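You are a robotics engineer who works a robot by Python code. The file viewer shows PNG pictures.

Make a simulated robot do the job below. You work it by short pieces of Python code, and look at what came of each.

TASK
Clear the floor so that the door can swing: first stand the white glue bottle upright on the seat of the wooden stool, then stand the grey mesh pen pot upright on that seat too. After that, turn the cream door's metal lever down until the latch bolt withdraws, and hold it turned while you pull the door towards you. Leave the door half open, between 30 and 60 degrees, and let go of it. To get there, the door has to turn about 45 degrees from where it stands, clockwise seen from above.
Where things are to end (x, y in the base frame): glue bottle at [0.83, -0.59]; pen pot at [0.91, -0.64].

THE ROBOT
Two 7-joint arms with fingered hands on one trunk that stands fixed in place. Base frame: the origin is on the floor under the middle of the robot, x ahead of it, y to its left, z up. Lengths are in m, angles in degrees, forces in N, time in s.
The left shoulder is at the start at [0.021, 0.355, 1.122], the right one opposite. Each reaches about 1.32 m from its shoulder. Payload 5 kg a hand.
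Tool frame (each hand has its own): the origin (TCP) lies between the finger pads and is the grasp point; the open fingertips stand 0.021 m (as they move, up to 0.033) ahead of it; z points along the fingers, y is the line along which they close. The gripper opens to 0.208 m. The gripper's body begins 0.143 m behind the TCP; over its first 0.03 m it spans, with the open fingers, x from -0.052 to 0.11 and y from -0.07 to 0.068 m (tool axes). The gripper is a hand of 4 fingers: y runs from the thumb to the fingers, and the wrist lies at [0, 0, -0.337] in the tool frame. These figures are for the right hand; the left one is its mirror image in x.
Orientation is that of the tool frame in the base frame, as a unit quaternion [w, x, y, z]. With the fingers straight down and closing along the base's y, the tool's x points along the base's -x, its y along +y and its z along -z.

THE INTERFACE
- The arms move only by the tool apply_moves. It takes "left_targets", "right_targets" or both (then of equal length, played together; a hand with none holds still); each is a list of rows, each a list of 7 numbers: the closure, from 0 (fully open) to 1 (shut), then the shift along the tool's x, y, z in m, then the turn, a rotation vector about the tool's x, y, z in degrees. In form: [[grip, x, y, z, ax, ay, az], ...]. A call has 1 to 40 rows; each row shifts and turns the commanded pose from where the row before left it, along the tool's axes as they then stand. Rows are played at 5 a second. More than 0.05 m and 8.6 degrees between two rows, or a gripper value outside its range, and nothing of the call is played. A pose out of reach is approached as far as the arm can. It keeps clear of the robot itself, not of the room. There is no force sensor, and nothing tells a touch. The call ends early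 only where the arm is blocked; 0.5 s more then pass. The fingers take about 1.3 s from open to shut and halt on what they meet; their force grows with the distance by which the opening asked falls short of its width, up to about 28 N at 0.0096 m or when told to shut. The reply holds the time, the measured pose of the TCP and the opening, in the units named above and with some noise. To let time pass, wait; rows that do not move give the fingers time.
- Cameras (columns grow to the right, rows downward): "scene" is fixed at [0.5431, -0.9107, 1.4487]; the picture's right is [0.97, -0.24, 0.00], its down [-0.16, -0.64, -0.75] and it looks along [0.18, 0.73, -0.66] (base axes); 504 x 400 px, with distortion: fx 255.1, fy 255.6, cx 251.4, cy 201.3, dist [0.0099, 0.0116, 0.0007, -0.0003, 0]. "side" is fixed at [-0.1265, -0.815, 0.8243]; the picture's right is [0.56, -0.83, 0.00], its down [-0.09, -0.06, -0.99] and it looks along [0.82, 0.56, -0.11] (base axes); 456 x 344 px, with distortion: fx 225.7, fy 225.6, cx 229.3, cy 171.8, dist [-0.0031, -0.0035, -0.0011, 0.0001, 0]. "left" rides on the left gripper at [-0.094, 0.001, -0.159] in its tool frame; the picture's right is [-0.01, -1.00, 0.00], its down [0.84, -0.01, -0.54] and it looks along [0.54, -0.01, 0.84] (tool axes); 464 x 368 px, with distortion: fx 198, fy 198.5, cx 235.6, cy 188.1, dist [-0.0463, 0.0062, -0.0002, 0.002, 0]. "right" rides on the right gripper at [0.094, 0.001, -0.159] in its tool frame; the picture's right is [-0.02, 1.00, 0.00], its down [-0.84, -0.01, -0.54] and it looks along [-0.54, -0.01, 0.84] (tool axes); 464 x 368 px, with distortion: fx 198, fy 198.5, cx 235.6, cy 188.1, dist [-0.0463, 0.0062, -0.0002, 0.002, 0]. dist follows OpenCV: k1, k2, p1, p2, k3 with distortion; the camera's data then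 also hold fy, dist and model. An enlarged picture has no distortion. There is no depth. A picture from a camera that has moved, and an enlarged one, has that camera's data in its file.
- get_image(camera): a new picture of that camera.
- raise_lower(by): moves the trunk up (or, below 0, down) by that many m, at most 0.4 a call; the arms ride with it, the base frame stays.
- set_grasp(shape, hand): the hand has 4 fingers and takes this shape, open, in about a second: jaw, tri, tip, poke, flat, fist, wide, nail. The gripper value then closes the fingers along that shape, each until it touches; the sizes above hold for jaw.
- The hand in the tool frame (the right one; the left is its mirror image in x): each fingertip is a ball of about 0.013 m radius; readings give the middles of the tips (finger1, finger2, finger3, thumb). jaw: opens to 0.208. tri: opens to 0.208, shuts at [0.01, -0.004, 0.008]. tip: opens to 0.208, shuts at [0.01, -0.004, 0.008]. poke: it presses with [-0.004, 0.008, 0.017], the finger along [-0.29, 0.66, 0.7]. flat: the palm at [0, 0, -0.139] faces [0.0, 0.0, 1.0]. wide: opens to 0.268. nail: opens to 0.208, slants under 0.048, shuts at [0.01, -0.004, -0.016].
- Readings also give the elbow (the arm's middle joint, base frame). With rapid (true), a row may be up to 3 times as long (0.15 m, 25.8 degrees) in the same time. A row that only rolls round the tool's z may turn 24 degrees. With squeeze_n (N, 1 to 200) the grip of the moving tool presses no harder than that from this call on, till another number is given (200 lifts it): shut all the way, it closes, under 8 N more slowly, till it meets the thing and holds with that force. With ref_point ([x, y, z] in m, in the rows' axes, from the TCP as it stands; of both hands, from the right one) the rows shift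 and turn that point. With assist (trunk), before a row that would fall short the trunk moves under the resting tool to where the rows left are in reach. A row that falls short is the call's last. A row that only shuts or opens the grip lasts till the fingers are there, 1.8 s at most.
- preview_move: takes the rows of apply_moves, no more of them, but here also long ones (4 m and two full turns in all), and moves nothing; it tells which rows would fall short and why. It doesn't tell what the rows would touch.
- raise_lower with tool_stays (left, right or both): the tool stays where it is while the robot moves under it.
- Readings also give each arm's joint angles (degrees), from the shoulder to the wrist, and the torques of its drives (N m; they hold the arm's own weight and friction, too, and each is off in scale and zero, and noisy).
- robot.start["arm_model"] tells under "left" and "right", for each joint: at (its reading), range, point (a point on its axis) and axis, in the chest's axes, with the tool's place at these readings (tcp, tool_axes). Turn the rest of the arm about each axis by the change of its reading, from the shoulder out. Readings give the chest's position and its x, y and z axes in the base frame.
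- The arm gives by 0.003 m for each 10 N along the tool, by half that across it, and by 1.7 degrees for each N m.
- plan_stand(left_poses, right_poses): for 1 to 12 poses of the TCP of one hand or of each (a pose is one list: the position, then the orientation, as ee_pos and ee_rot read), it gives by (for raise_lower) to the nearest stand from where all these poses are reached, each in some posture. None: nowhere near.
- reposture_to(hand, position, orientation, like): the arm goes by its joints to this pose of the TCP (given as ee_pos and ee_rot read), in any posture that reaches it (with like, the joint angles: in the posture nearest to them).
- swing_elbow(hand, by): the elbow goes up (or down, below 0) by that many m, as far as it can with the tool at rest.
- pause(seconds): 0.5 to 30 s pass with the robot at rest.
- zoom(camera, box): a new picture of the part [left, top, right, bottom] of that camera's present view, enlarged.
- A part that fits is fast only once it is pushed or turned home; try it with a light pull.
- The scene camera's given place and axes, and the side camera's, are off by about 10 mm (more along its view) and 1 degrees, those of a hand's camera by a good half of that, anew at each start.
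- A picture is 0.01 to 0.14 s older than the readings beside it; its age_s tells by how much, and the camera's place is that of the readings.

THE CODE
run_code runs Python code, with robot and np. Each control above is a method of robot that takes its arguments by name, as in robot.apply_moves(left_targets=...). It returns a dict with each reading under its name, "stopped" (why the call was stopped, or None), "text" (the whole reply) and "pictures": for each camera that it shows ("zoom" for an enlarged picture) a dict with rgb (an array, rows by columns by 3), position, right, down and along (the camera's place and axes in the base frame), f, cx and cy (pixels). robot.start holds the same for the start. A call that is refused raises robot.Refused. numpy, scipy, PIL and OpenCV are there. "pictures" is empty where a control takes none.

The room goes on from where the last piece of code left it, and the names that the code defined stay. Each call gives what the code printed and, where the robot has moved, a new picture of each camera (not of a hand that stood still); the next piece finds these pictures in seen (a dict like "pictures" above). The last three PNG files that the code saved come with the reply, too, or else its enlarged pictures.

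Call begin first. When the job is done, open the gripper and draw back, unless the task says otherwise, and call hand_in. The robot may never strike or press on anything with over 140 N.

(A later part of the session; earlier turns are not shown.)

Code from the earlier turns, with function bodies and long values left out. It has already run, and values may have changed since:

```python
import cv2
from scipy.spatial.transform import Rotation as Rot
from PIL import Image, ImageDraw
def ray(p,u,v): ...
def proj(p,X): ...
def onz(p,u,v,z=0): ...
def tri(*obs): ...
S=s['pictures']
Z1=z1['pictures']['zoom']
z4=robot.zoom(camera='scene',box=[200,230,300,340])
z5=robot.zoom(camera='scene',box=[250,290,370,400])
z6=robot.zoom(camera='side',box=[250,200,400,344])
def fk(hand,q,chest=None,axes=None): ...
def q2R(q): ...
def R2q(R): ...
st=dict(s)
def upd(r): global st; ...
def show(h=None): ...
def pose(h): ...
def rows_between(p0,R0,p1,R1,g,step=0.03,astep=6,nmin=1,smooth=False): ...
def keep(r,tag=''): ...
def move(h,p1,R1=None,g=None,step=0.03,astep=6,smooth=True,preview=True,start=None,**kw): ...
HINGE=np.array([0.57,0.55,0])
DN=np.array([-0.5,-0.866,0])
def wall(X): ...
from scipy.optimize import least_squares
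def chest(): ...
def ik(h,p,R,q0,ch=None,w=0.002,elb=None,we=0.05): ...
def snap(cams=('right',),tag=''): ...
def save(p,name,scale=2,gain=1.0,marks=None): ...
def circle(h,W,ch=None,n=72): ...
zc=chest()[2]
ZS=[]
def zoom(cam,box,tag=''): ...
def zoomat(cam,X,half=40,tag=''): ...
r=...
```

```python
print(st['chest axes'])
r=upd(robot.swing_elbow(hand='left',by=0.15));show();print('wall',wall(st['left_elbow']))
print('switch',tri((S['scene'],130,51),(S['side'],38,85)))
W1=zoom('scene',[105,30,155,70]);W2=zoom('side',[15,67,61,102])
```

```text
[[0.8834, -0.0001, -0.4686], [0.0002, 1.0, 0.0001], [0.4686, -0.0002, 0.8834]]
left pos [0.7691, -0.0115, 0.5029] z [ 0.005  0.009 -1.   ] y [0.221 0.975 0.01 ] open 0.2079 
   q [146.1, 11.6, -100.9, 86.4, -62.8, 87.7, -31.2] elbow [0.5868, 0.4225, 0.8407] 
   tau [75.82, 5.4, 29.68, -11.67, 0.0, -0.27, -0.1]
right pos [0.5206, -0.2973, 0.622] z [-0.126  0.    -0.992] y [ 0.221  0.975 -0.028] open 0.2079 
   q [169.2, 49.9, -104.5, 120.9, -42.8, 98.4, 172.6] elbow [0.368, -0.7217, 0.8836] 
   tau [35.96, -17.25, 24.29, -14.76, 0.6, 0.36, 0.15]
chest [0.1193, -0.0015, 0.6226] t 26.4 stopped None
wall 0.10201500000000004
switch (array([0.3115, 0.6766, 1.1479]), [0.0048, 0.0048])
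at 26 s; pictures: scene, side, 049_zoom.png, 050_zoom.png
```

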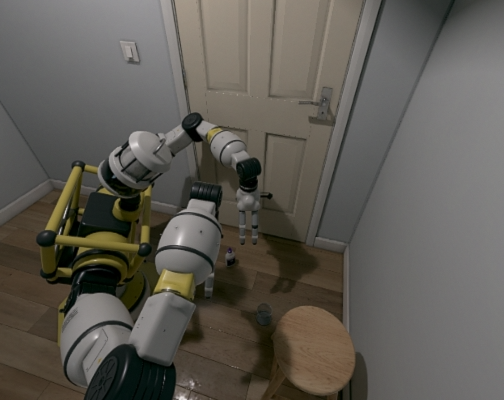

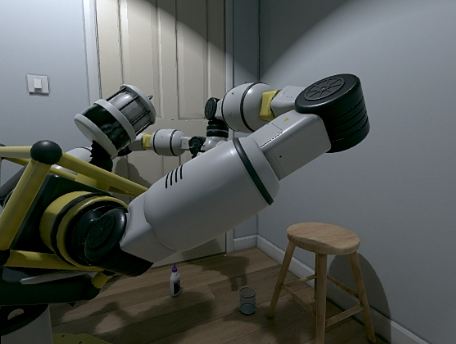

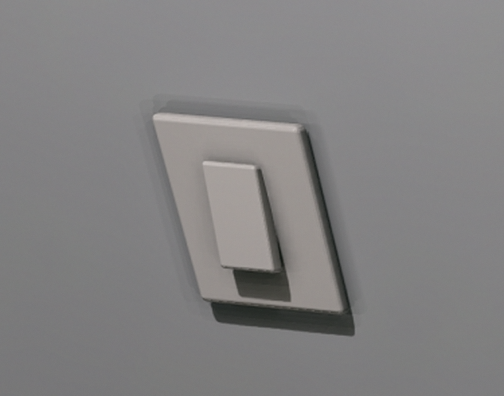

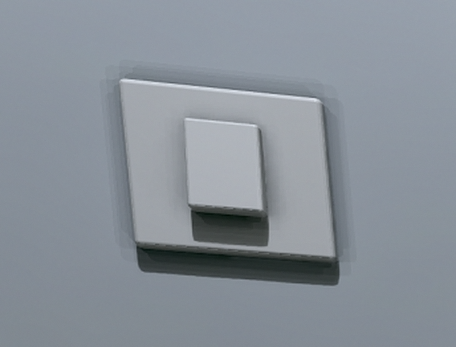

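```python
B1=zoomat('left',[0.69,0.10,0.06],40,'bottle');P1=zoomat('left',[0.8,-0.3,0.05],40,'pot')
zoom('left',[130,10,370,200],'floor')
r=move('left',[0.85,-0.06,0.54],step=0.04,smooth=False);show('left');print('wall',wall(st['left_elbow']))
B2=zoomat('left',[0.69,0.10,0.06],40,'bottle');P2=zoomat('left',[0.8,-0.3,0.05],40,'pot')
zoom('left',[130,10,370,200],'floor')
```

```text
left pos [0.8512, -0.0602, 0.5365] z [-0.007  0.007 -1.   ] y [0.221 0.975 0.005] open 0.2079 
   q [144.5, 1.5, -100.7, 64.4, -62.0, 93.6, -41.6] elbow [0.5957, 0.3338, 0.8317] 
   tau [83.11, 11.8, 28.13, -11.79, 0.3, 0.55, -0.24]
chest [0.1193, 0.0002, 0.6229] t 27.4 stopped None
wall 0.1743792
at 27 s; pictures: scene, left, side, 060_zoom.png, 062_zoom.png, 063_zoom.png
```

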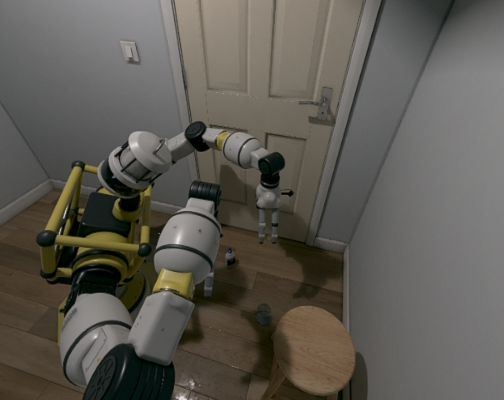

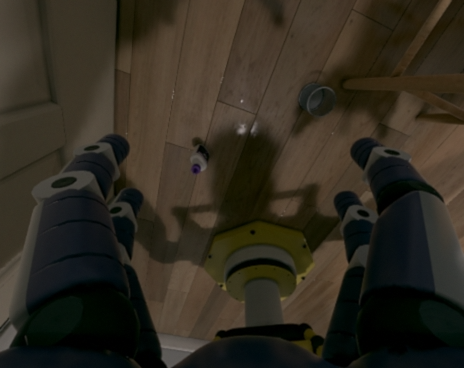

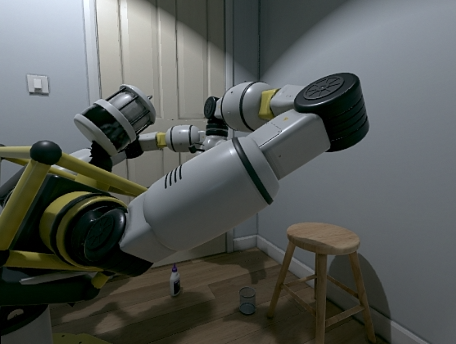

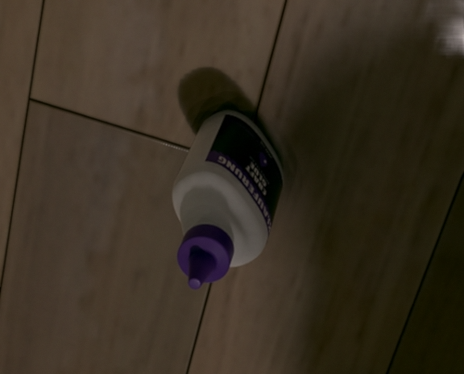

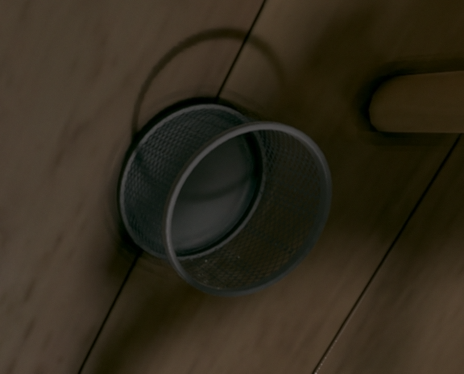

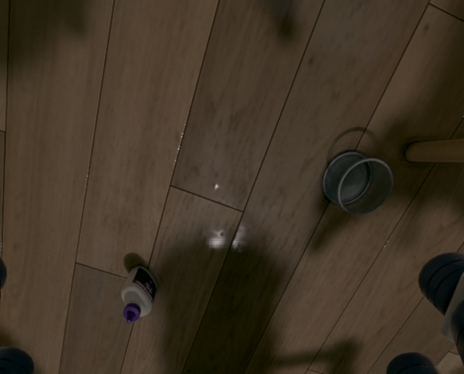

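```python
for i in range(2):
    r=upd(robot.raise_lower(by=0.10));show();print('wall',wall(st['left_elbow']),st['chest axes'][0])
    if r['stopped'] or wall(st['left_elbow'])<0.125: break
```

```text
left pos [0.8516, -0.0599, 0.6368] z [-0.001  0.012 -1.   ] y [0.219 0.976 0.012] open 0.2079 
   q [126.1, -0.8, -88.0, 56.1, -76.1, 101.7, -44.0] elbow [0.5798, 0.311, 0.8724] 
   tau [88.94, 6.68, 25.59, -4.75, 0.25, 0.2, -0.23]
right pos [0.5196, -0.2981, 0.7203] z [-0.129 -0.002 -0.992] y [ 0.219  0.975 -0.03 ] open 0.2079 
   q [151.5, 49.0, -98.8, 116.7, -47.0, 101.6, 172.4] elbow [0.3615, -0.7161, 0.9622] 
   tau [41.48, -14.21, 26.31, -12.81, 0.53, 0.33, 0.07]
chest [0.0787, -0.0004, 0.721] t 29.2 stopped None
wall 0.20207400000000003 [0.9507, 0.0002, -0.3102]
left pos [0.851, -0.0579, 0.7381] z [ 0.005  0.006 -1.   ] y [0.219 0.976 0.006] open 0.2079 
   q [116.2, -3.8, -84.9, 48.0, -80.9, 103.7, -49.1] elbow [0.5501, 0.2863, 0.9586] 
   tau [87.95, 7.55, 23.0, -1.64, -0.19, -0.05, 0.05]
right pos [0.5203, -0.2985, 0.8196] z [-0.127 -0.002 -0.992] y [ 0.219  0.975 -0.03 ] open 0.2079 
   q [136.6, 47.8, -92.8, 112.9, -50.8, 105.0, 172.5] elbow [0.3639, -0.7079, 1.0339] 
   tau [43.63, -11.3, 26.05, -11.07, 0.49, 0.42, 0.25]
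chest [0.0465, -0.0002, 0.8197] t 31.1 stopped None
wall 0.2383142 [0.9843, 0.0003, -0.1763]
at 31 s; pictures: scene, right, left, side
```

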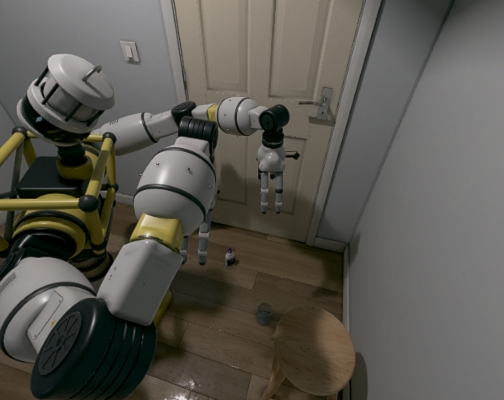

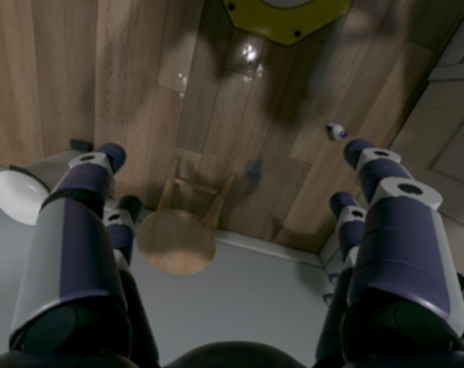

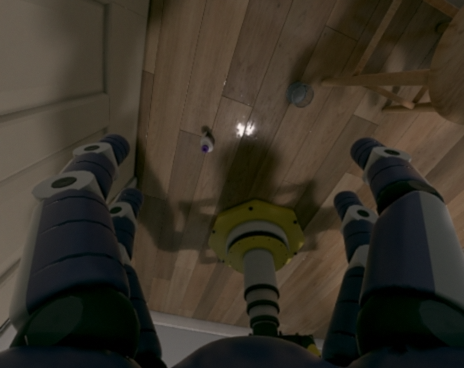

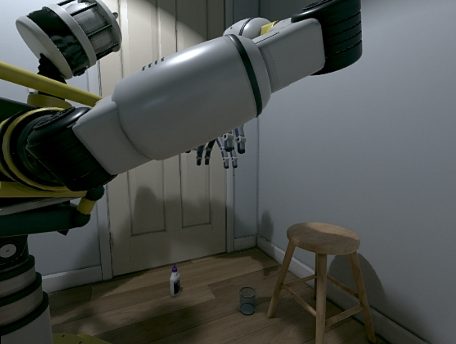

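```python
def Rz(a): return Rot.from_euler('z',a,degrees=True).as_matrix()
def Ry(a): return Rot.from_euler('y',a,degrees=True).as_matrix()
def Rx(a): return Rot.from_euler('x',a,degrees=True).as_matrix()
p0,R0=pose('left');Sh=chest()+[0.02,0.355,0]
def sph(az,el,d): return d*np.array([np.cos(np.radians(az))*np.cos(np.radians(el)),np.sin(np.radians(az))*np.cos(np.radians(el)),np.sin(np.radians(el))])
for az,el,tilt,haz in [(-27,30,18,-30),(-26,41,36,-35),(-24,51,55,-42),(-22,60,75,-50)]:
    W=Sh+sph(az,el,0.915)
    R=Rz(haz)@Ry(-tilt)@Rz(-haz)@R0
    R=Rz((haz+30)*1.0)@Rz(-30)@Ry(-tilt)@Rz(30)@R0
    p=W+0.337*R[:,2]
    d,C=circle('left',W);print('target',p,'worst',((C-HINGE)@DN).min().round(3))
    r=move('left',p,R,step=0.04,smooth=False)
    show('left');print('wall',wall(st['left_elbow']))
    if r is None or r['stopped'] or wall(st['left_elbow'])<0.14: break
```

```text
target [ 0.8643 -0.0551  0.9568] worst 0.22
left pos [0.8644, -0.0575, 0.9569] z [ 0.27  -0.144 -0.952] y [ 0.232  0.969 -0.08 ] open 0.2079 
   q [128.2, 0.1, -78.6, 49.9, -82.5, 100.0, -49.1] elbow [0.5123, 0.3214, 1.0647] 
   tau [83.18, 11.3, 24.79, -6.59, -0.45, -1.21, -0.08]
chest [0.0466, -0.0003, 0.8202] t 32.8 stopped None
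wall 0.2268176
target [ 0.8511 -0.0598  1.1476] worst 0.216
left pos [0.8509, -0.0579, 1.1473] z [ 0.488 -0.331 -0.808] y [ 0.345  0.923 -0.169] open 0.2079 
   q [136.5, 4.1, -72.2, 51.1, -84.3, 93.0, -53.0] elbow [0.4672, 0.3548, 1.1284] 
   tau [76.24, 10.83, 20.81, -6.0, -0.84, -2.82, -0.01]
chest [0.0439, -0.0007, 0.821] t 34.3 stopped None
wall 0.2204432
target [ 0.7995 -0.0625  1.3378] worst 0.212
left pos [0.7994, -0.0598, 1.3399] z [ 0.612 -0.546 -0.572] y [ 0.511  0.825 -0.241] open 0.2079 
   q [143.3, 7.0, -64.6, 50.1, -84.5, 84.5, -58.0] elbow [0.4254, 0.3863, 1.1764] 
   tau [67.81, 9.21, 18.29, -4.47, -1.06, -3.72, 0.04]
chest [0.0439, -0.0007, 0.821] t 35.8 stopped None
wall 0.21406420000000004
target [ 0.7018 -0.0645  1.5253] worst 0.209
left pos [0.7052, -0.0644, 1.5237] z [ 0.633 -0.729 -0.262] y [ 0.668  0.685 -0.292] open 0.2079 
   q [148.6, 9.4, -56.6, 50.4, -84.1, 73.9, -59.1] elbow [0.3825, 0.4056, 1.2089] 
   tau [57.66, 6.56, 16.3, -7.85, -0.84, -4.39, 0.08]
chest [0.044, -0.0006, 0.821] t 37.5 stopped None
wall 0.2188004
at 37 s; pictures: scene, left, side
```

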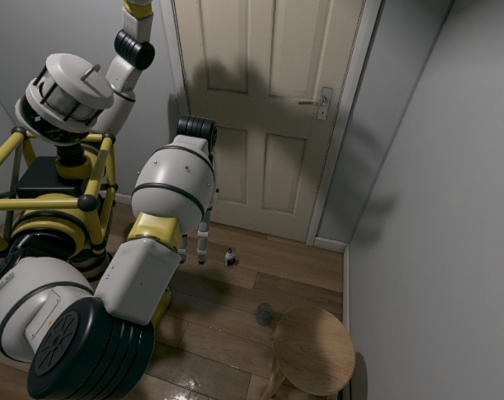

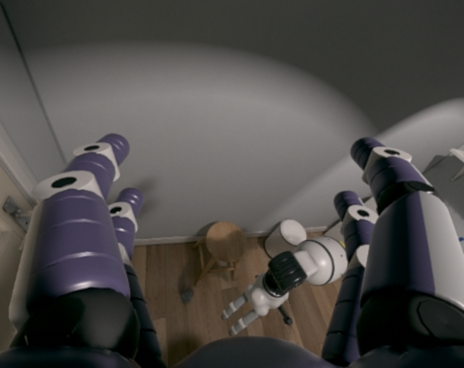

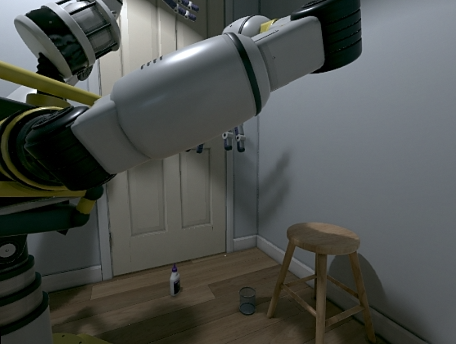

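```python
def ortho(p,x0=0.35,x1=1.15,y0=-0.55,y1=0.35,res=0.002,z=0):
    xs=np.arange(x0,x1,res);ys=np.arange(y1,y0,-res)
    X,Y=np.meshgrid(xs,ys);P=np.stack([X.ravel(),Y.ravel(),np.full(X.size,z)],1)
    uv=proj(p,P).reshape(X.shape+(2,)).astype(np.float32)
    return cv2.remap(p['rgb'],uv[...,0],uv[...,1],cv2.INTER_LINEAR)
FL=[p for p in ZS if p['tag']=='floor']
Z4=z4['pictures']['zoom'];Z4['cam']='scene';Z1['cam']='side'
ims=[]
for p in FL+[Z4,Z1]:
    o=ortho(p);o=np.clip(255*(o/255.)**0.55,0,255).astype(np.uint8);o=np.ascontiguousarray(o)
    cv2.putText(o,p['cam']+str(len(ims)),(5,20),0,0.6,(255,255,0),1);ims.append(o)
print(len(ims),[ (p['cam'],p['position']) for p in FL])
Image.fromarray(np.vstack([np.hstack(ims[:4]),np.hstack(ims[4:8])])).save('o.png')
```

```text
8 [('left', array([ 0.8603, -0.0291,  1.0583])), ('right', array([ 0.3963, -0.2749,  1.2289])), ('left', array([ 0.8607, -0.0325,  0.8618])), ('right', array([ 0.3946, -0.2753,  1.0317])), ('left', array([ 0.8606, -0.0323,  0.6638])), ('left', array([ 0.9447, -0.0804,  0.6937]))]
at 37 s; pictures: o.png
```

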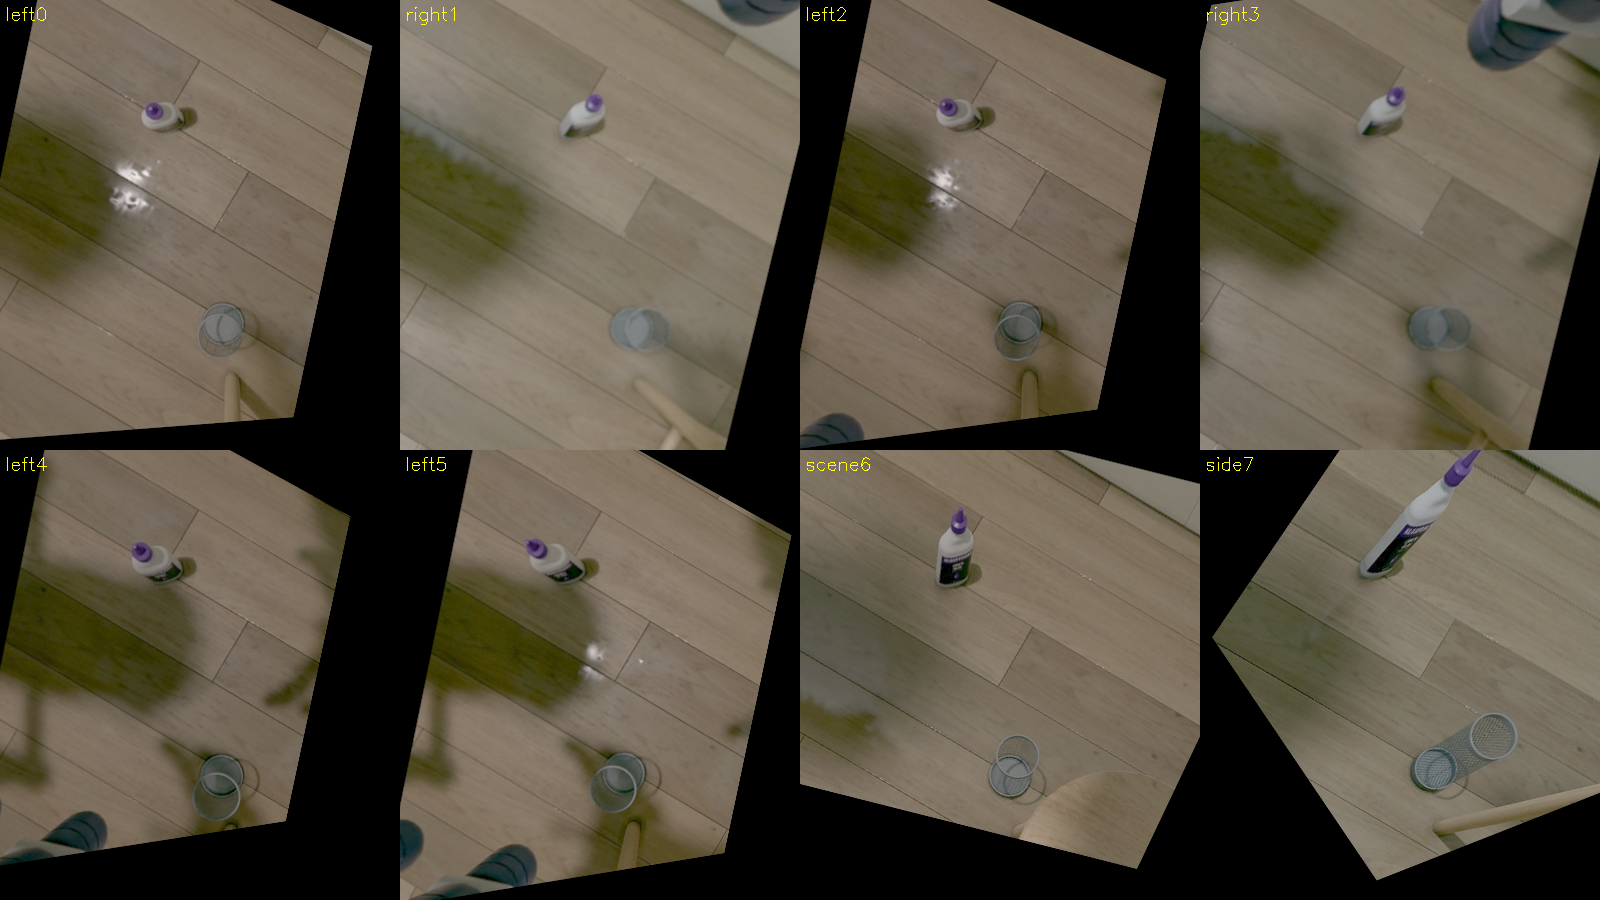

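```python
Rd=np.diag([-1,1,-1.])
def down(yaw): return Rz(yaw)@Rd
for p,yaw in [([0.66,-0.18,0.62],20),([0.68,-0.12,0.45],20),([0.70,-0.12,0.42],75)]:
    r=move('right',p,down(yaw),step=0.035,astep=7)
    show('right');print('left elbow wall',wall(st['left_elbow']))
    if r is None or r['stopped']: break
    upd(robot.pause(seconds=0.5))
    zoom('right',[115,0,355,190],'floor');zoom('right',[135,150,335,309],'floor')
```

```text
right pos [0.6596, -0.177, 0.6203] z [-0.003 -0.005 -1.   ] y [-0.343  0.939 -0.003] open 0.2079 
   q [126.2, 33.3, -106.6, 107.8, -69.5, 82.4, 140.0] elbow [0.4665, -0.6039, 1.0083] 
   tau [56.95, -5.81, 31.44, -7.74, -0.03, -0.02, 0.09]
chest [0.0445, 0.0008, 0.8244] t 40.1 stopped None
left elbow wall 0.20925900000000003
right pos [0.6808, -0.123, 0.4509] z [-0.003 -0.009 -1.   ] y [-0.347  0.938 -0.007] open 0.2079 
   q [115.1, 25.3, -112.4, 104.0, -80.1, 72.2, 144.2] elbow [0.5264, -0.5399, 0.9288] 
   tau [60.84, -0.57, 30.62, -3.18, -0.07, 0.13, -0.09]
chest [0.0442, -0.0, 0.8224] t 42.8 stopped None
left elbow wall 0.20831720000000004
right pos [0.7004, -0.119, 0.4209] z [-0.004  0.002 -1.   ] y [-0.965  0.261  0.004] open 0.2079 
   q [111.5, 25.2, -111.2, 101.2, -82.5, 72.1, 88.0] elbow [0.5357, -0.5412, 0.8952] 
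   tau [64.24, -2.16, 32.56, -2.56, -0.33, 0.04, 0.02]
chest [0.0443, -0.0003, 0.8188] t 45.9 stopped None
left elbow wall 0.21328900000000003
at 46 s; pictures: scene, right, side, 086_zoom.png, 090_zoom.png, 091_zoom.png
```

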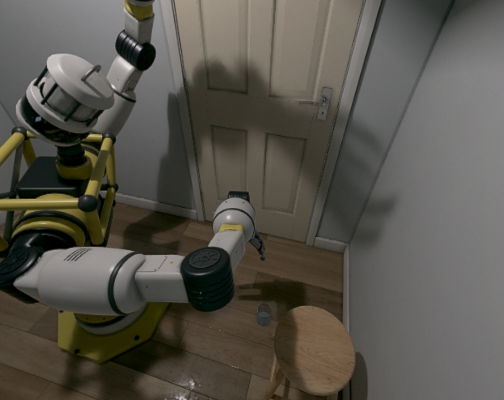

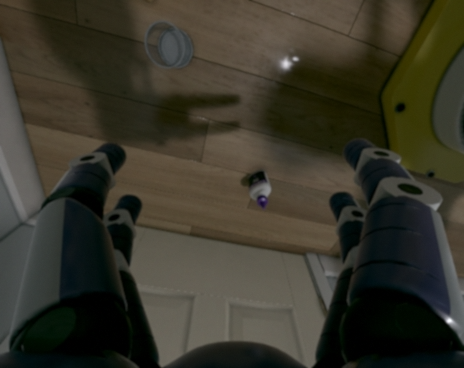

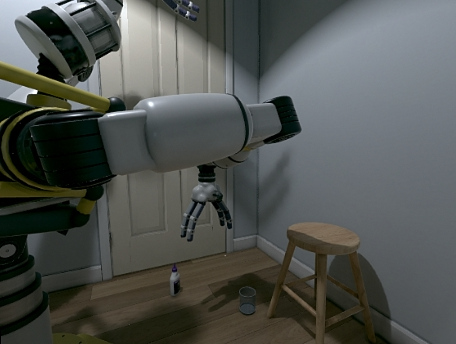

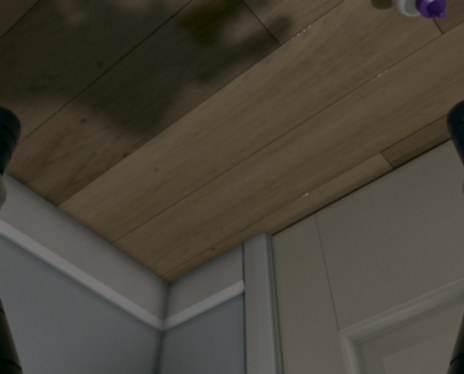

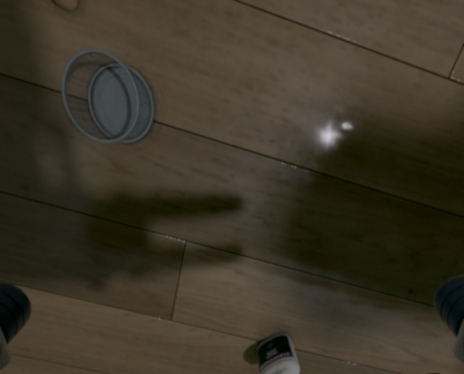

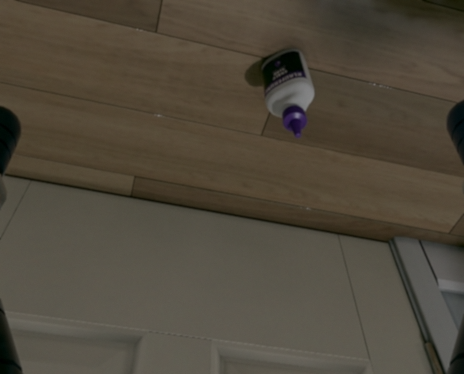

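```python
for p,yaw in [([0.72,-0.08,0.42],160)]:
    r=move('right',p,down(yaw),step=0.035,astep=8)
    show('right');print('left elbow wall',wall(st['left_elbow']))
    if r is None or r['stopped']: break
    upd(robot.pause(seconds=0.5))
    zoom('right',[115,0,355,190],'floor')
zoom('scene',[190,215,330,326],'floor');zoom('side',[100,240,240,344],'floor')
FL=[p for p in ZS if p['tag']=='floor']+[Z4,Z1]
ims=[]
for p in FL[6:14]:
    o=ortho(p,0.35,1.35,-0.55,0.6,0.0025);o=np.clip(255*(o/255.)**0.55,0,255).astype(np.uint8);o=np.ascontiguousarray(o)
    cv2.putText(o,p['cam']+str(len(ims)+6),(5,20),0,0.6,(255,255,0),1);ims.append(o)
Image.fromarray(np.vstack([np.hstack(ims[:4]),np.hstack(ims[4:8])])).save('o.png')
```

```text
right pos [0.7202, -0.0777, 0.4211] z [-0.002 -0.002 -1.   ] y [-0.341 -0.94   0.002] open 0.2079 
   q [107.1, 20.8, -106.7, 95.3, -84.2, 75.5, 2.6] elbow [0.5481, -0.5032, 0.8753] 
   tau [65.2, -0.82, 32.25, -1.91, -0.12, -0.14, 0.27]
chest [0.0429, -0.0011, 0.825] t 49.6 stopped None
left elbow wall 0.20457800000000004
at 50 s; pictures: scene, right, side, o.png
```

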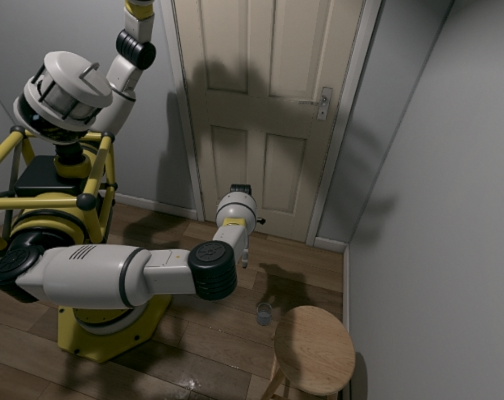

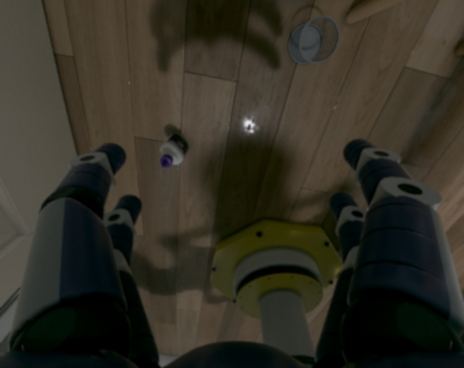

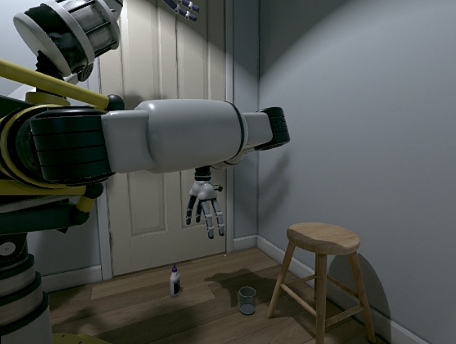

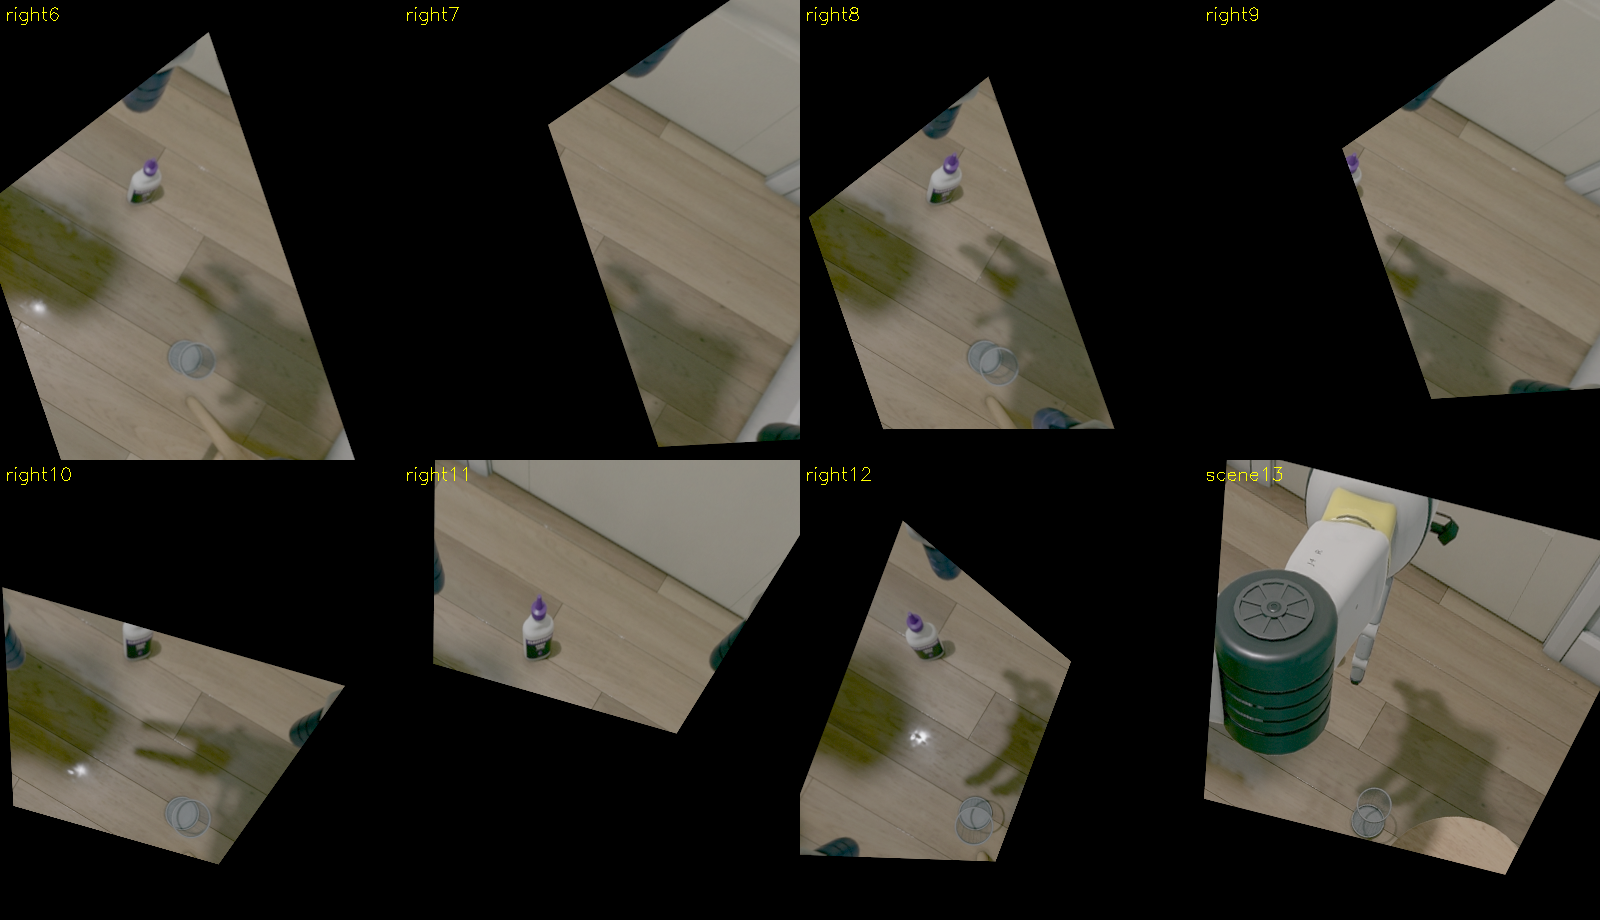

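```python
import itertools,time
RES=0.0015;X0,X1,Y0,Y1=0.3,1.4,-0.6,0.55
def prep(p):
    q=dict(p);q['rgb']=np.log(p['rgb'].astype(np.float32).mean(2)+4)
    o=ortho(q,X0,X1,Y0,Y1,RES);q['rgb']=np.ones(p['rgb'].shape[:2],np.float32)
    m=ortho(q,X0,X1,Y0,Y1,RES)>0.999
    m=cv2.erode(m.astype(np.uint8),np.ones((15,15)))>0
    b=cv2.GaussianBlur(o,(0,0),1.3)-cv2.GaussianBlur(o,(0,0),4)
    b=np.clip(b,-0.04,0.04)*m
    return b.astype(np.float32),m
t0=time.time()
PR=[prep(p) for p in FL]
M=[]
hp,sr=36,30
for i,j in itertools.combinations(range(len(FL)),2):
    (a,ma),(b,mb)=PR[i],PR[j]
    for v in range(hp+sr,a.shape[0]-hp-sr,45):
        for u in range(hp+sr,a.shape[1]-hp-sr,45):
            Xw=np.array([X0+u*RES,Y1-v*RES,0])
            if wall(Xw)<0.06 or np.linalg.norm(Xw[:2]-[0.69,0.11])<0.11 or np.linalg.norm(Xw[:2]-[0.8,-0.31])<0.11: continue
            if not(ma[v-hp:v+hp,u-hp:u+hp].all() and mb[v-hp:v+hp,u-hp:u+hp].all()): continue
            c=cv2.matchTemplate(b[v-hp-sr:v+hp+sr,u-hp-sr:u+hp+sr],a[v-hp:v+hp,u-hp:u+hp],cv2.TM_CCOEFF_NORMED)
            _,mx,_,(x,y)=cv2.minMaxLoc(c)
            if mx<0.5 or min(x,y)<1 or max(x,y)>2*sr-1: continue
            c2=c.copy();cv2.circle(c2,(x,y),6,-1,-1)
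            if c2.max()>mx-0.12: continue
            dx=0.5*(c[y,x-1]-c[y,x+1])/(c[y,x-1]-2*mx+c[y,x+1]);dy=0.5*(c[y-1,x]-c[y+1,x])/(c[y-1,x]-2*mx+c[y+1,x])
            Xb=Xw+np.array([(x+dx-sr)*RES,-(y+dy-sr)*RES,0])
            M.append((i,j,Xw,Xb))
print(len(M),time.time()-t0)
print(np.bincount([m[0] for m in M]+[m[1] for m in M]))
CAMS=['right','left','scene','side']
def camR(p): return np.stack([p['right'],p['down'],p['along']],1)
def fit(M,FL):
    I=np.array([m[0] for m in M]);J=np.array([m[1] for m in M])
    Rs=np.array([camR(p) for p in FL]);Os=np.array([p['position'] for p in FL]);ci=np.array([CAMS.index(p['cam']) for p in FL])
    da=np.einsum('nji,nj->ni',Rs[I],np.array([m[2] for m in M])-Os[I]);db=np.einsum('nji,nj->ni',Rs[J],np.array([m[3] for m in M])-Os[J])
    sig=np.array([[0.005]*3+[0.01]*3]*2+[[0.012]*3+[0.018]*3]*2)
    hand=(ci<2)
    def f(x):
        c=x[:24].reshape(4,6)*sig;e=x[24:].reshape(-1,6)*np.array([0.0006]*3+[0.002]*3)*hand[:,None]
        k=c[ci]+e
        R=Rs@Rot.from_rotvec(k[:,3:]).as_matrix();O=Os+np.einsum('nij,nj->ni',Rs,k[:,:3])
        def fl(I,d):
            w=np.einsum('nij,nj->ni',R[I],d);return (O[I]-w*(O[I][:,2]/w[:,2])[:,None])[:,:2]
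        r=(fl(I,da)-fl(J,db)).ravel()/0.0015
        r=np.sign(r)*np.sqrt(np.log1p(r*r))
        return np.r_[r,x]
    o=least_squares(f,np.zeros(24+6*len(FL)))
    r=o.fun[:2*len(M)];r=np.sqrt(np.expm1(r*r))*1.5
    cov=np.linalg.inv(o.jac.T@o.jac)
    return o.x[:24].reshape(4,6)*sig,np.sqrt(np.diag(cov))[:24].reshape(4,6)*sig,r,o.x[24:].reshape(-1,6)
CAL,CS,res,E=fit(M,FL)
print(CAL,'\n',CS,np.median(res),np.percentile(res,90));print(E.round(1))
```

```text
2528 37.70501089096069
[447 464 382 487 348 409 390 123 224 131 200 136 226 145 285 345 314]
[[-0.0004 -0.0037 -0.0063  0.0073  0.0092  0.0006]
 [-0.0043  0.0008 -0.0018 -0.0004  0.0003 -0.0024]
 [-0.0076 -0.0097  0.0089  0.0049  0.0183 -0.008 ]
 [-0.003   0.007   0.0046 -0.0015 -0.0023  0.0047]] 
 [[0.0008 0.0009 0.0007 0.001  0.002  0.0031]
 [0.0013 0.0011 0.001  0.0015 0.0024 0.0031]
 [0.0033 0.0023 0.0017 0.0012 0.0028 0.0025]
 [0.0037 0.0011 0.0013 0.0005 0.0035 0.0006]] 0.38718754920161885 1.0056754292976922
[[ 0.4 -0.1  0.2 -0.5  0.2 -0.4]
 [ 0.3 -0.4  0.6  0.7  0.7 -0.3]
 [-0.4  0.8 -4.   1.8  0.6 -0.1]
 [ 0.9 -0.1  1.5 -0.6  0.6  0.1]
 [ 0.2 -2.4  6.3  1.  -0.8 -0.2]
 [-0.3  1.7 -2.5 -2.2  0.1  0.7]
 [-0.4 -0.  -0.7  0.2 -0.4 -0.6]
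 [-0.2 -0.3 -0.6 -0.1 -0.6 -0.7]
 [-0.3  0.1 -1.   0.6  0.   0.2]
 [-0.2 -0.2 -0.3  0.1 -0.1  0.1]
 [-0.2  0.1 -0.1 -0.4 -0.2  0.5]
 [-0.2  0.3  0.4 -0.3 -0.3  0.1]
 [ 0.2  0.3 -0.  -0.2  0.3  0.5]
 [ 0.   0.   0.   0.   0.   0. ]
 [ 0.   0.   0.   0.   0.   0. ]
 [ 0.   0.   0.   0.   0.   0. ]
 [ 0.   0.   0.   0.   0.   0. ]]
at 50 s; pictures: none, as the robot has not moved
```

```python
def cal(p):
    if p.get('cal'): return p
    k=CAL[CAMS.index(p['cam'])];R=camR(p);q=dict(p)
    R2=R@Rot.from_rotvec(k[3:]).as_matrix()
    q['position']=np.array(p['position'])+R@k[:3];q['right'],q['down'],q['along']=R2.T;q['cal']=True
    return q
def sheet(ps,name,scale=1.5,gain=1.6,marks=None,cols=3):
    ims=[]
    for p in ps:
        im=np.clip(255*(p['rgb']/255.)**(1/gain),0,255).astype(np.uint8)
        im=Image.fromarray(im).resize((int(im.shape[1]*scale),int(im.shape[0]*scale)),Image.BICUBIC)
        if marks is not None:
            d=ImageDraw.Draw(im)
            for u,v in proj(cal(p),marks):
                u,v=(u+0.5)*scale-0.5,(v+0.5)*scale-0.5
                if abs(u)<5000 and abs(v)<5000: d.ellipse([u-1,v-1,u+1,v+1],fill=(255,0,0))
        ims.append(im)
    W=int(504*scale);H=int(400*scale);cols=min(cols,len(ims));rows=-(-len(ims)//cols)
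    o=Image.new('RGB',(W*cols,H*rows))
    for i,im in enumerate(ims): o.paste(im,((i%cols)*W,(i//cols)*H))
    o.save(name)
B3=zoomat('right',[0.69,0.11,0.07],40);P3=zoomat('right',[0.8,-0.305,0.05],45)
B4=zoomat('side',[0.69,0.11,0.07],38);P4=zoomat('side',[0.8,-0.305,0.05],38)
```

```text
at 50 s; pictures: 103_zoom.png, 105_zoom.png, 107_zoom.png
```

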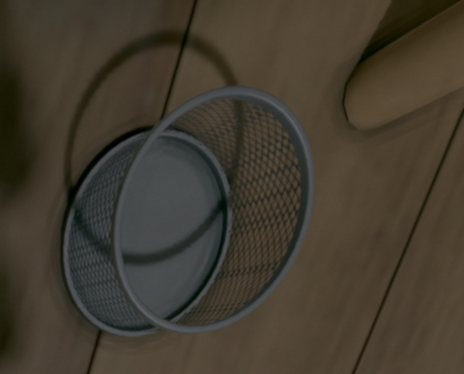

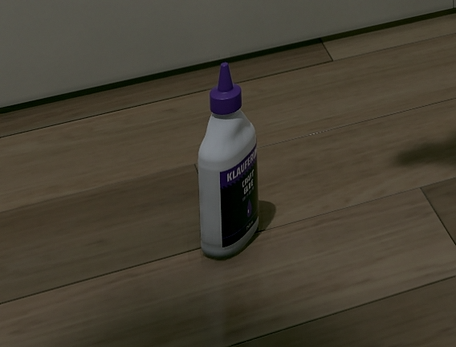

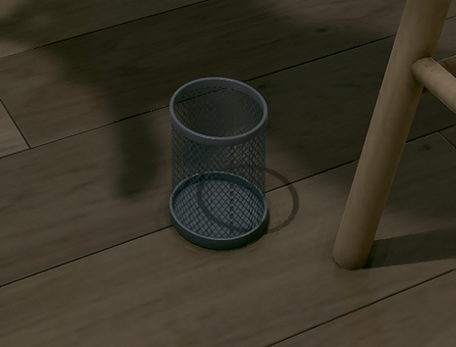

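```python
Z11=FL[11]
tip,e=tri((cal(B4),225,64),(cal(Z11),297,135),(cal(B2),195,283),(cal(Z4),178,63));print('tip',tip,e)
def fitcircle(obs,x0):
    def f(x):
        out=[]
        for p,pts in obs:
            for u,v in pts:
                P=onz(cal(p),u,v,x[2]);out.append(np.linalg.norm(P[:2]-x[:2])-x[3])
        return out
    o=least_squares(f,x0);return o.x,np.abs(o.fun).max()
top=[(P3,[(237,87),(314,180),(112,250),(195,333),(285,275),(150,140)]),(P4,[(169,106),(268,112),(218,77),(220,139)]),(P2,[(165,222),(333,185),(262,121),(235,296)])]
print('pot top',fitcircle(top,[0.8,-0.3,0.1,0.04]))
bot=[(P3,[(62,250),(130,336),(160,127),(90,170)]),(P4,[(169,205),(269,213),(218,172)]),(P2,[(119,200),(205,103),(145,135)])]
print('pot bottom',fitcircle(bot,[0.8,-0.3,0.01,0.04]))
def ring(c,a,b,z,yaw=0,n=32,pw=2):
    t=np.linspace(0,2*np.pi,n,endpoint=False)
    P=np.stack([a*np.sign(np.cos(t))*np.abs(np.cos(t))**(2/pw),b*np.sign(np.sin(t))*np.abs(np.sin(t))**(2/pw),0*t],1)@Rz(yaw).T
    return P+[c[0],c[1],z]
mk=np.vstack([ring(tip,0.031,0.017,0.002,20,pw=2.6),ring(tip,0.031,0.017,0.085,20,pw=2.6),[tip]])
sheet([B1,B2,B3,B4,Z11,Z4],'b.png',marks=mk,scale=1.2)
```

```text
tip [0.6849 0.1116 0.173 ] [0.0009, 0.0012, 0.0023, 0.0006]
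pot top (array([ 0.7974, -0.2899,  0.0965,  0.0408]), np.float64(0.0024136838869816685))
pot bottom (array([ 0.797 , -0.2908,  0.0076,  0.042 ]), np.float64(0.0013873567836493877))
at 50 s; pictures: b.png
```

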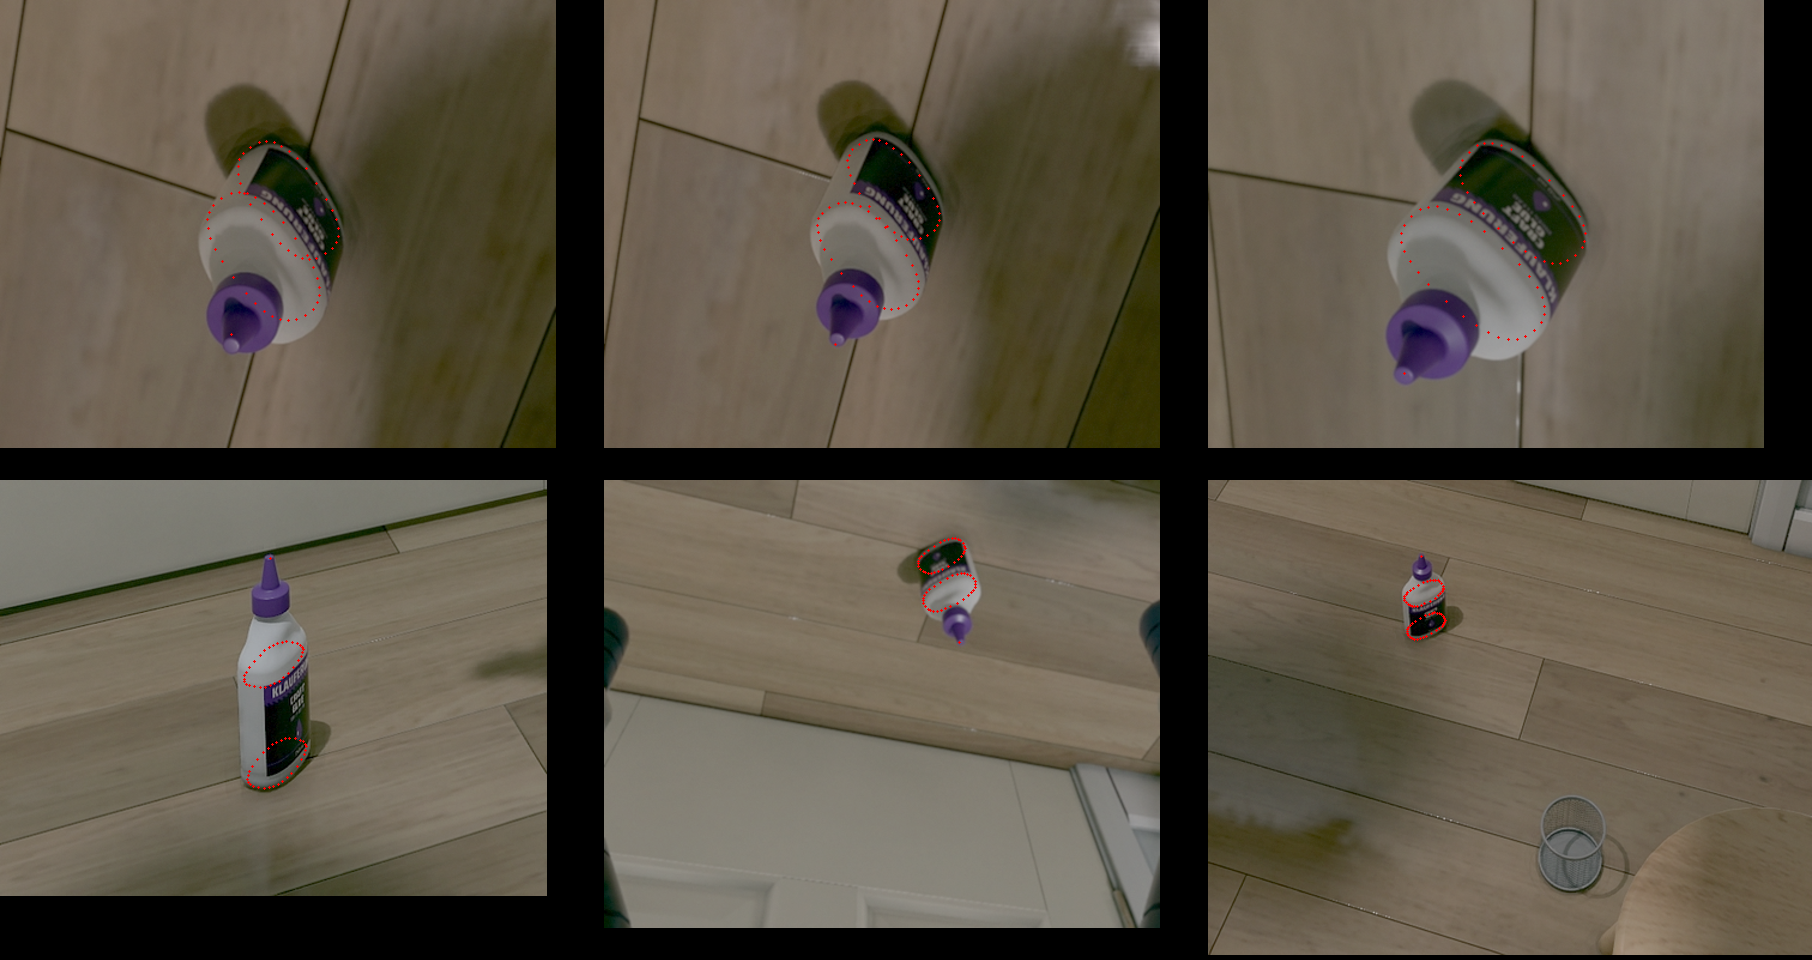

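```python
BOT=np.array([0.685,0.1116,0]);POT=np.array([0.797,-0.290,0])
r=move('right',[0.70,-0.25,0.66],down(60),step=0.035,astep=8);show('right')
r=move('right',[0.74,-0.47,0.68],down(-25),step=0.035,astep=8);show('right')
upd(robot.pause(seconds=0.6))
SE1=zoomat('right',[0.86,-0.62,0.45],100);SEf1=snap()['right']
r=move('right',[0.80,-0.66,0.68],down(-25),step=0.03);show('right')
upd(robot.pause(seconds=0.6))
SE2=zoomat('right',[0.86,-0.62,0.45],110);SEf2=snap()['right']
print('left elbow wall',wall(st['left_elbow']))
```

```text
right pos [0.6981, -0.2505, 0.6599] z [ 0.001 -0.002 -1.   ] y [-0.862  0.508 -0.002] open 0.2079 
   q [129.0, 38.2, -107.6, 103.1, -68.0, 86.3, 91.1] elbow [0.4384, -0.6417, 1.0148] 
   tau [57.44, -7.47, 30.92, -10.0, -0.11, -0.02, 0.03]
chest [0.0442, -0.0005, 0.8229] t 53.7 stopped None
right pos [0.7427, -0.4677, 0.682] z [-0.002  0.    -1.   ] y [ 0.414  0.91  -0.   ] open 0.2079 
   q [136.6, 51.0, -119.2, 95.0, -67.9, 89.1, 152.6] elbow [0.35, -0.7283, 1.0126] 
   tau [53.49, -17.84, 31.52, -8.68, -0.12, -0.09, 0.09]
chest [0.0436, 0.0, 0.8233] t 56.9 stopped None
right pos [0.7999, -0.662, 0.68] z [ 0.  0. -1.] y [0.422 0.907 0.   ] open 0.2079 
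   q [134.6, 54.7, -121.9, 75.1, -70.8, 92.5, 130.3] elbow [0.3378, -0.7542, 0.9827] 
   tau [57.41, -24.33, 30.68, -6.86, -0.28, -0.18, 0.26]
chest [0.0434, 0.0004, 0.8225] t 60.0 stopped None
left elbow wall 0.20850639999999998
at 61 s; pictures: scene, right, side, 114_zoom.png, 120_zoom.png
```

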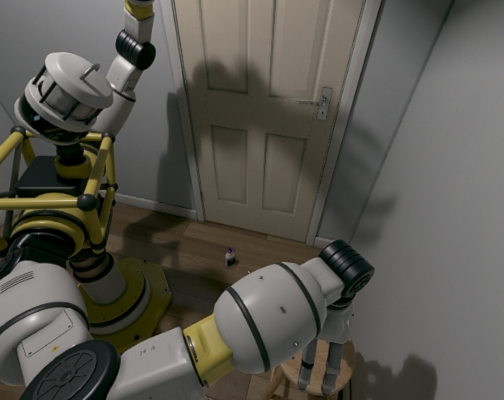

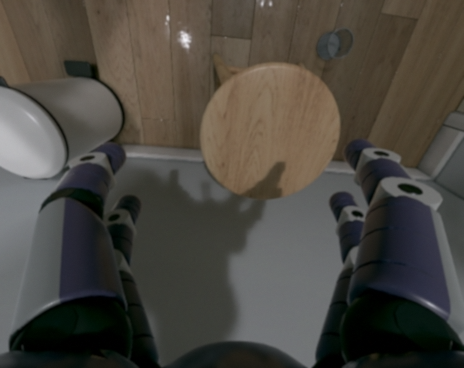

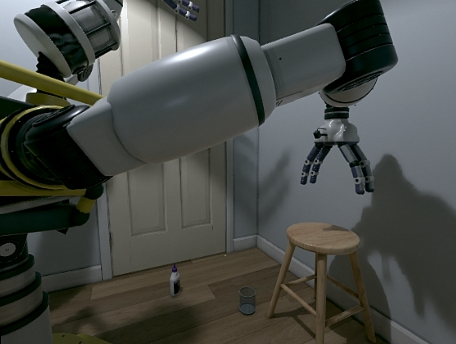

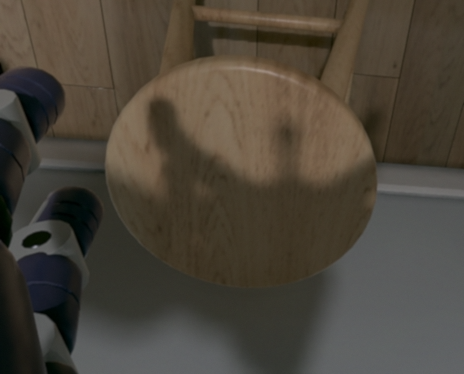

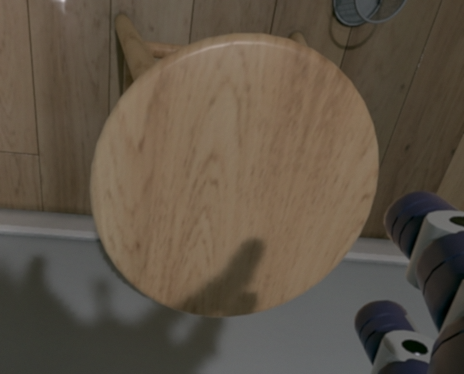

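```python
Z5=z5['pictures']['zoom'];Z5['cam']='scene';Z6=z6['pictures']['zoom'];Z6['cam']='side'
def bp(p,box,z,res=0.001):
    q=dict(cal(p));q['rgb']=np.log(p['rgb'].astype(np.float32).mean(2)+4)
    o=ortho(q,*box,res,z);return np.clip(cv2.GaussianBlur(o,(0,0),1.2)-cv2.GaussianBlur(o,(0,0),4),-.03,.03)
box=(0.77,0.95,-0.70,-0.52)
for a,b,n in[(SE1,SE2,'r1r2'),(SE1,Z5,'r1sc'),(SE2,Z5,'r2sc')]:
    out=[]
    for z in np.arange(0.42,0.49,0.002):
        A=bp(a,box,z);B=bp(b,box,z)
        c=cv2.matchTemplate(A,B[6:-6,6:-6],cv2.TM_CCOEFF_NORMED);_,mx,_,loc=cv2.minMaxLoc(c)
        out.append((round(z,3),round(float(c[6,6]),2),round(mx,2),loc[0]-6,loc[1]-6))
    print(n,[o for o in out if o[2]>0.75*max(k[2] for k in out)])
print(fitcircle([(SE1,[(105,170),(377,180),(245,287),(150,250),(330,265)]),(SE2,[(90,180),(379,165),(225,316),(130,280),(330,270),(235,33)]),(Z5,[(120,190),(416,245),(250,58),(350,100),(290,379)])],[0.86,-0.62,0.45,0.15]))
for uv in[(10,210),(80,214),(360,238),(400,243)]: print('skirting',onz(cal(SE2),*uv))
print('corner',onz(cal(FL[9]),167,281))
```

```text
r1r2 [(np.float64(0.428), -0.21, 0.61, 1, 6), (np.float64(0.43), -0.18, 0.69, 2, 6), (np.float64(0.432), -0.1, 0.68, 2, 5), (np.float64(0.434), 0.03, 0.68, 2, 5), (np.float64(0.436), 0.22, 0.69, 2, 4), (np.float64(0.438), 0.41, 0.69, 2, 3), (np.float64(0.44), 0.58, 0.68, 1, 2), (np.float64(0.442), 0.67, 0.68, 1, 1), (np.float64(0.444), 0.65, 0.68, 1, 0), (np.float64(0.446), 0.53, 0.67, 1, -1), (np.float64(0.448), 0.35, 0.67, 0, -2), (np.float64(0.45), 0.14, 0.67, 0, -3), (np.float64(0.452), -0.04, 0.66, 0, -4), (np.float64(0.454), -0.16, 0.65, -1, -5), (np.float64(0.456), -0.22, 0.65, -1, -6), (np.float64(0.458), -0.22, 0.59, 0, -6)]
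r1sc [(np.float64(0.44), -0.24, 0.63, -1, 6), (np.float64(0.442), -0.28, 0.71, 0, 6), (np.float64(0.444), -0.19, 0.72, -1, 4), (np.float64(0.446), 0.07, 0.72, -1, 3), (np.float64(0.448), 0.41, 0.71, -1, 1), (np.float64(0.45), 0.63, 0.71, -1, 0), (np.float64(0.452), 0.59, 0.71, -2, -2), (np.float64(0.454), 0.33, 0.69, -2, -3), (np.float64(0.456), 0.04, 0.66, -3, -5), (np.float64(0.458), -0.15, 0.63, -3, -6)]
r2sc [(np.float64(0.434), -0.24, 0.67, -2, 6), (np.float64(0.436), -0.28, 0.74, -2, 6), (np.float64(0.438), -0.31, 0.79, -1, 6), (np.float64(0.44), -0.32, 0.8, -1, 6), (np.float64(0.442), -0.31, 0.83, -1, 5), (np.float64(0.444), -0.28, 0.83, -1, 5), (np.float64(0.446), -0.22, 0.84, -1, 4), (np.float64(0.448), -0.14, 0.83, -1, 4), (np.float64(0.45), -0.03, 0.83, -1, 3), (np.float64(0.452), 0.09, 0.8, -2, 2), (np.float64(0.454), 0.22, 0.78, -1, 2), (np.float64(0.456), 0.34, 0.76, -2, 1), (np.float64(0.458), 0.44, 0.72, -2, 1), (np.float64(0.46), 0.51, 0.68, -2, 0), (np.float64(0.462), 0.54, 0.65, -2, 0)]
(array([ 0.8676, -0.6121,  0.4424,  0.146 ]), np.float64(0.0036989629764529186))
skirting [ 0.8518 -1.0512  0.    ]
skirting [ 0.9258 -0.9185  0.    ]
skirting [ 1.2522 -0.3726  0.    ]
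skirting [ 1.3051 -0.2915  0.    ]
corner [1.4651 0.0031 0.    ]
at 61 s; pictures: none, as the robot has not moved
```

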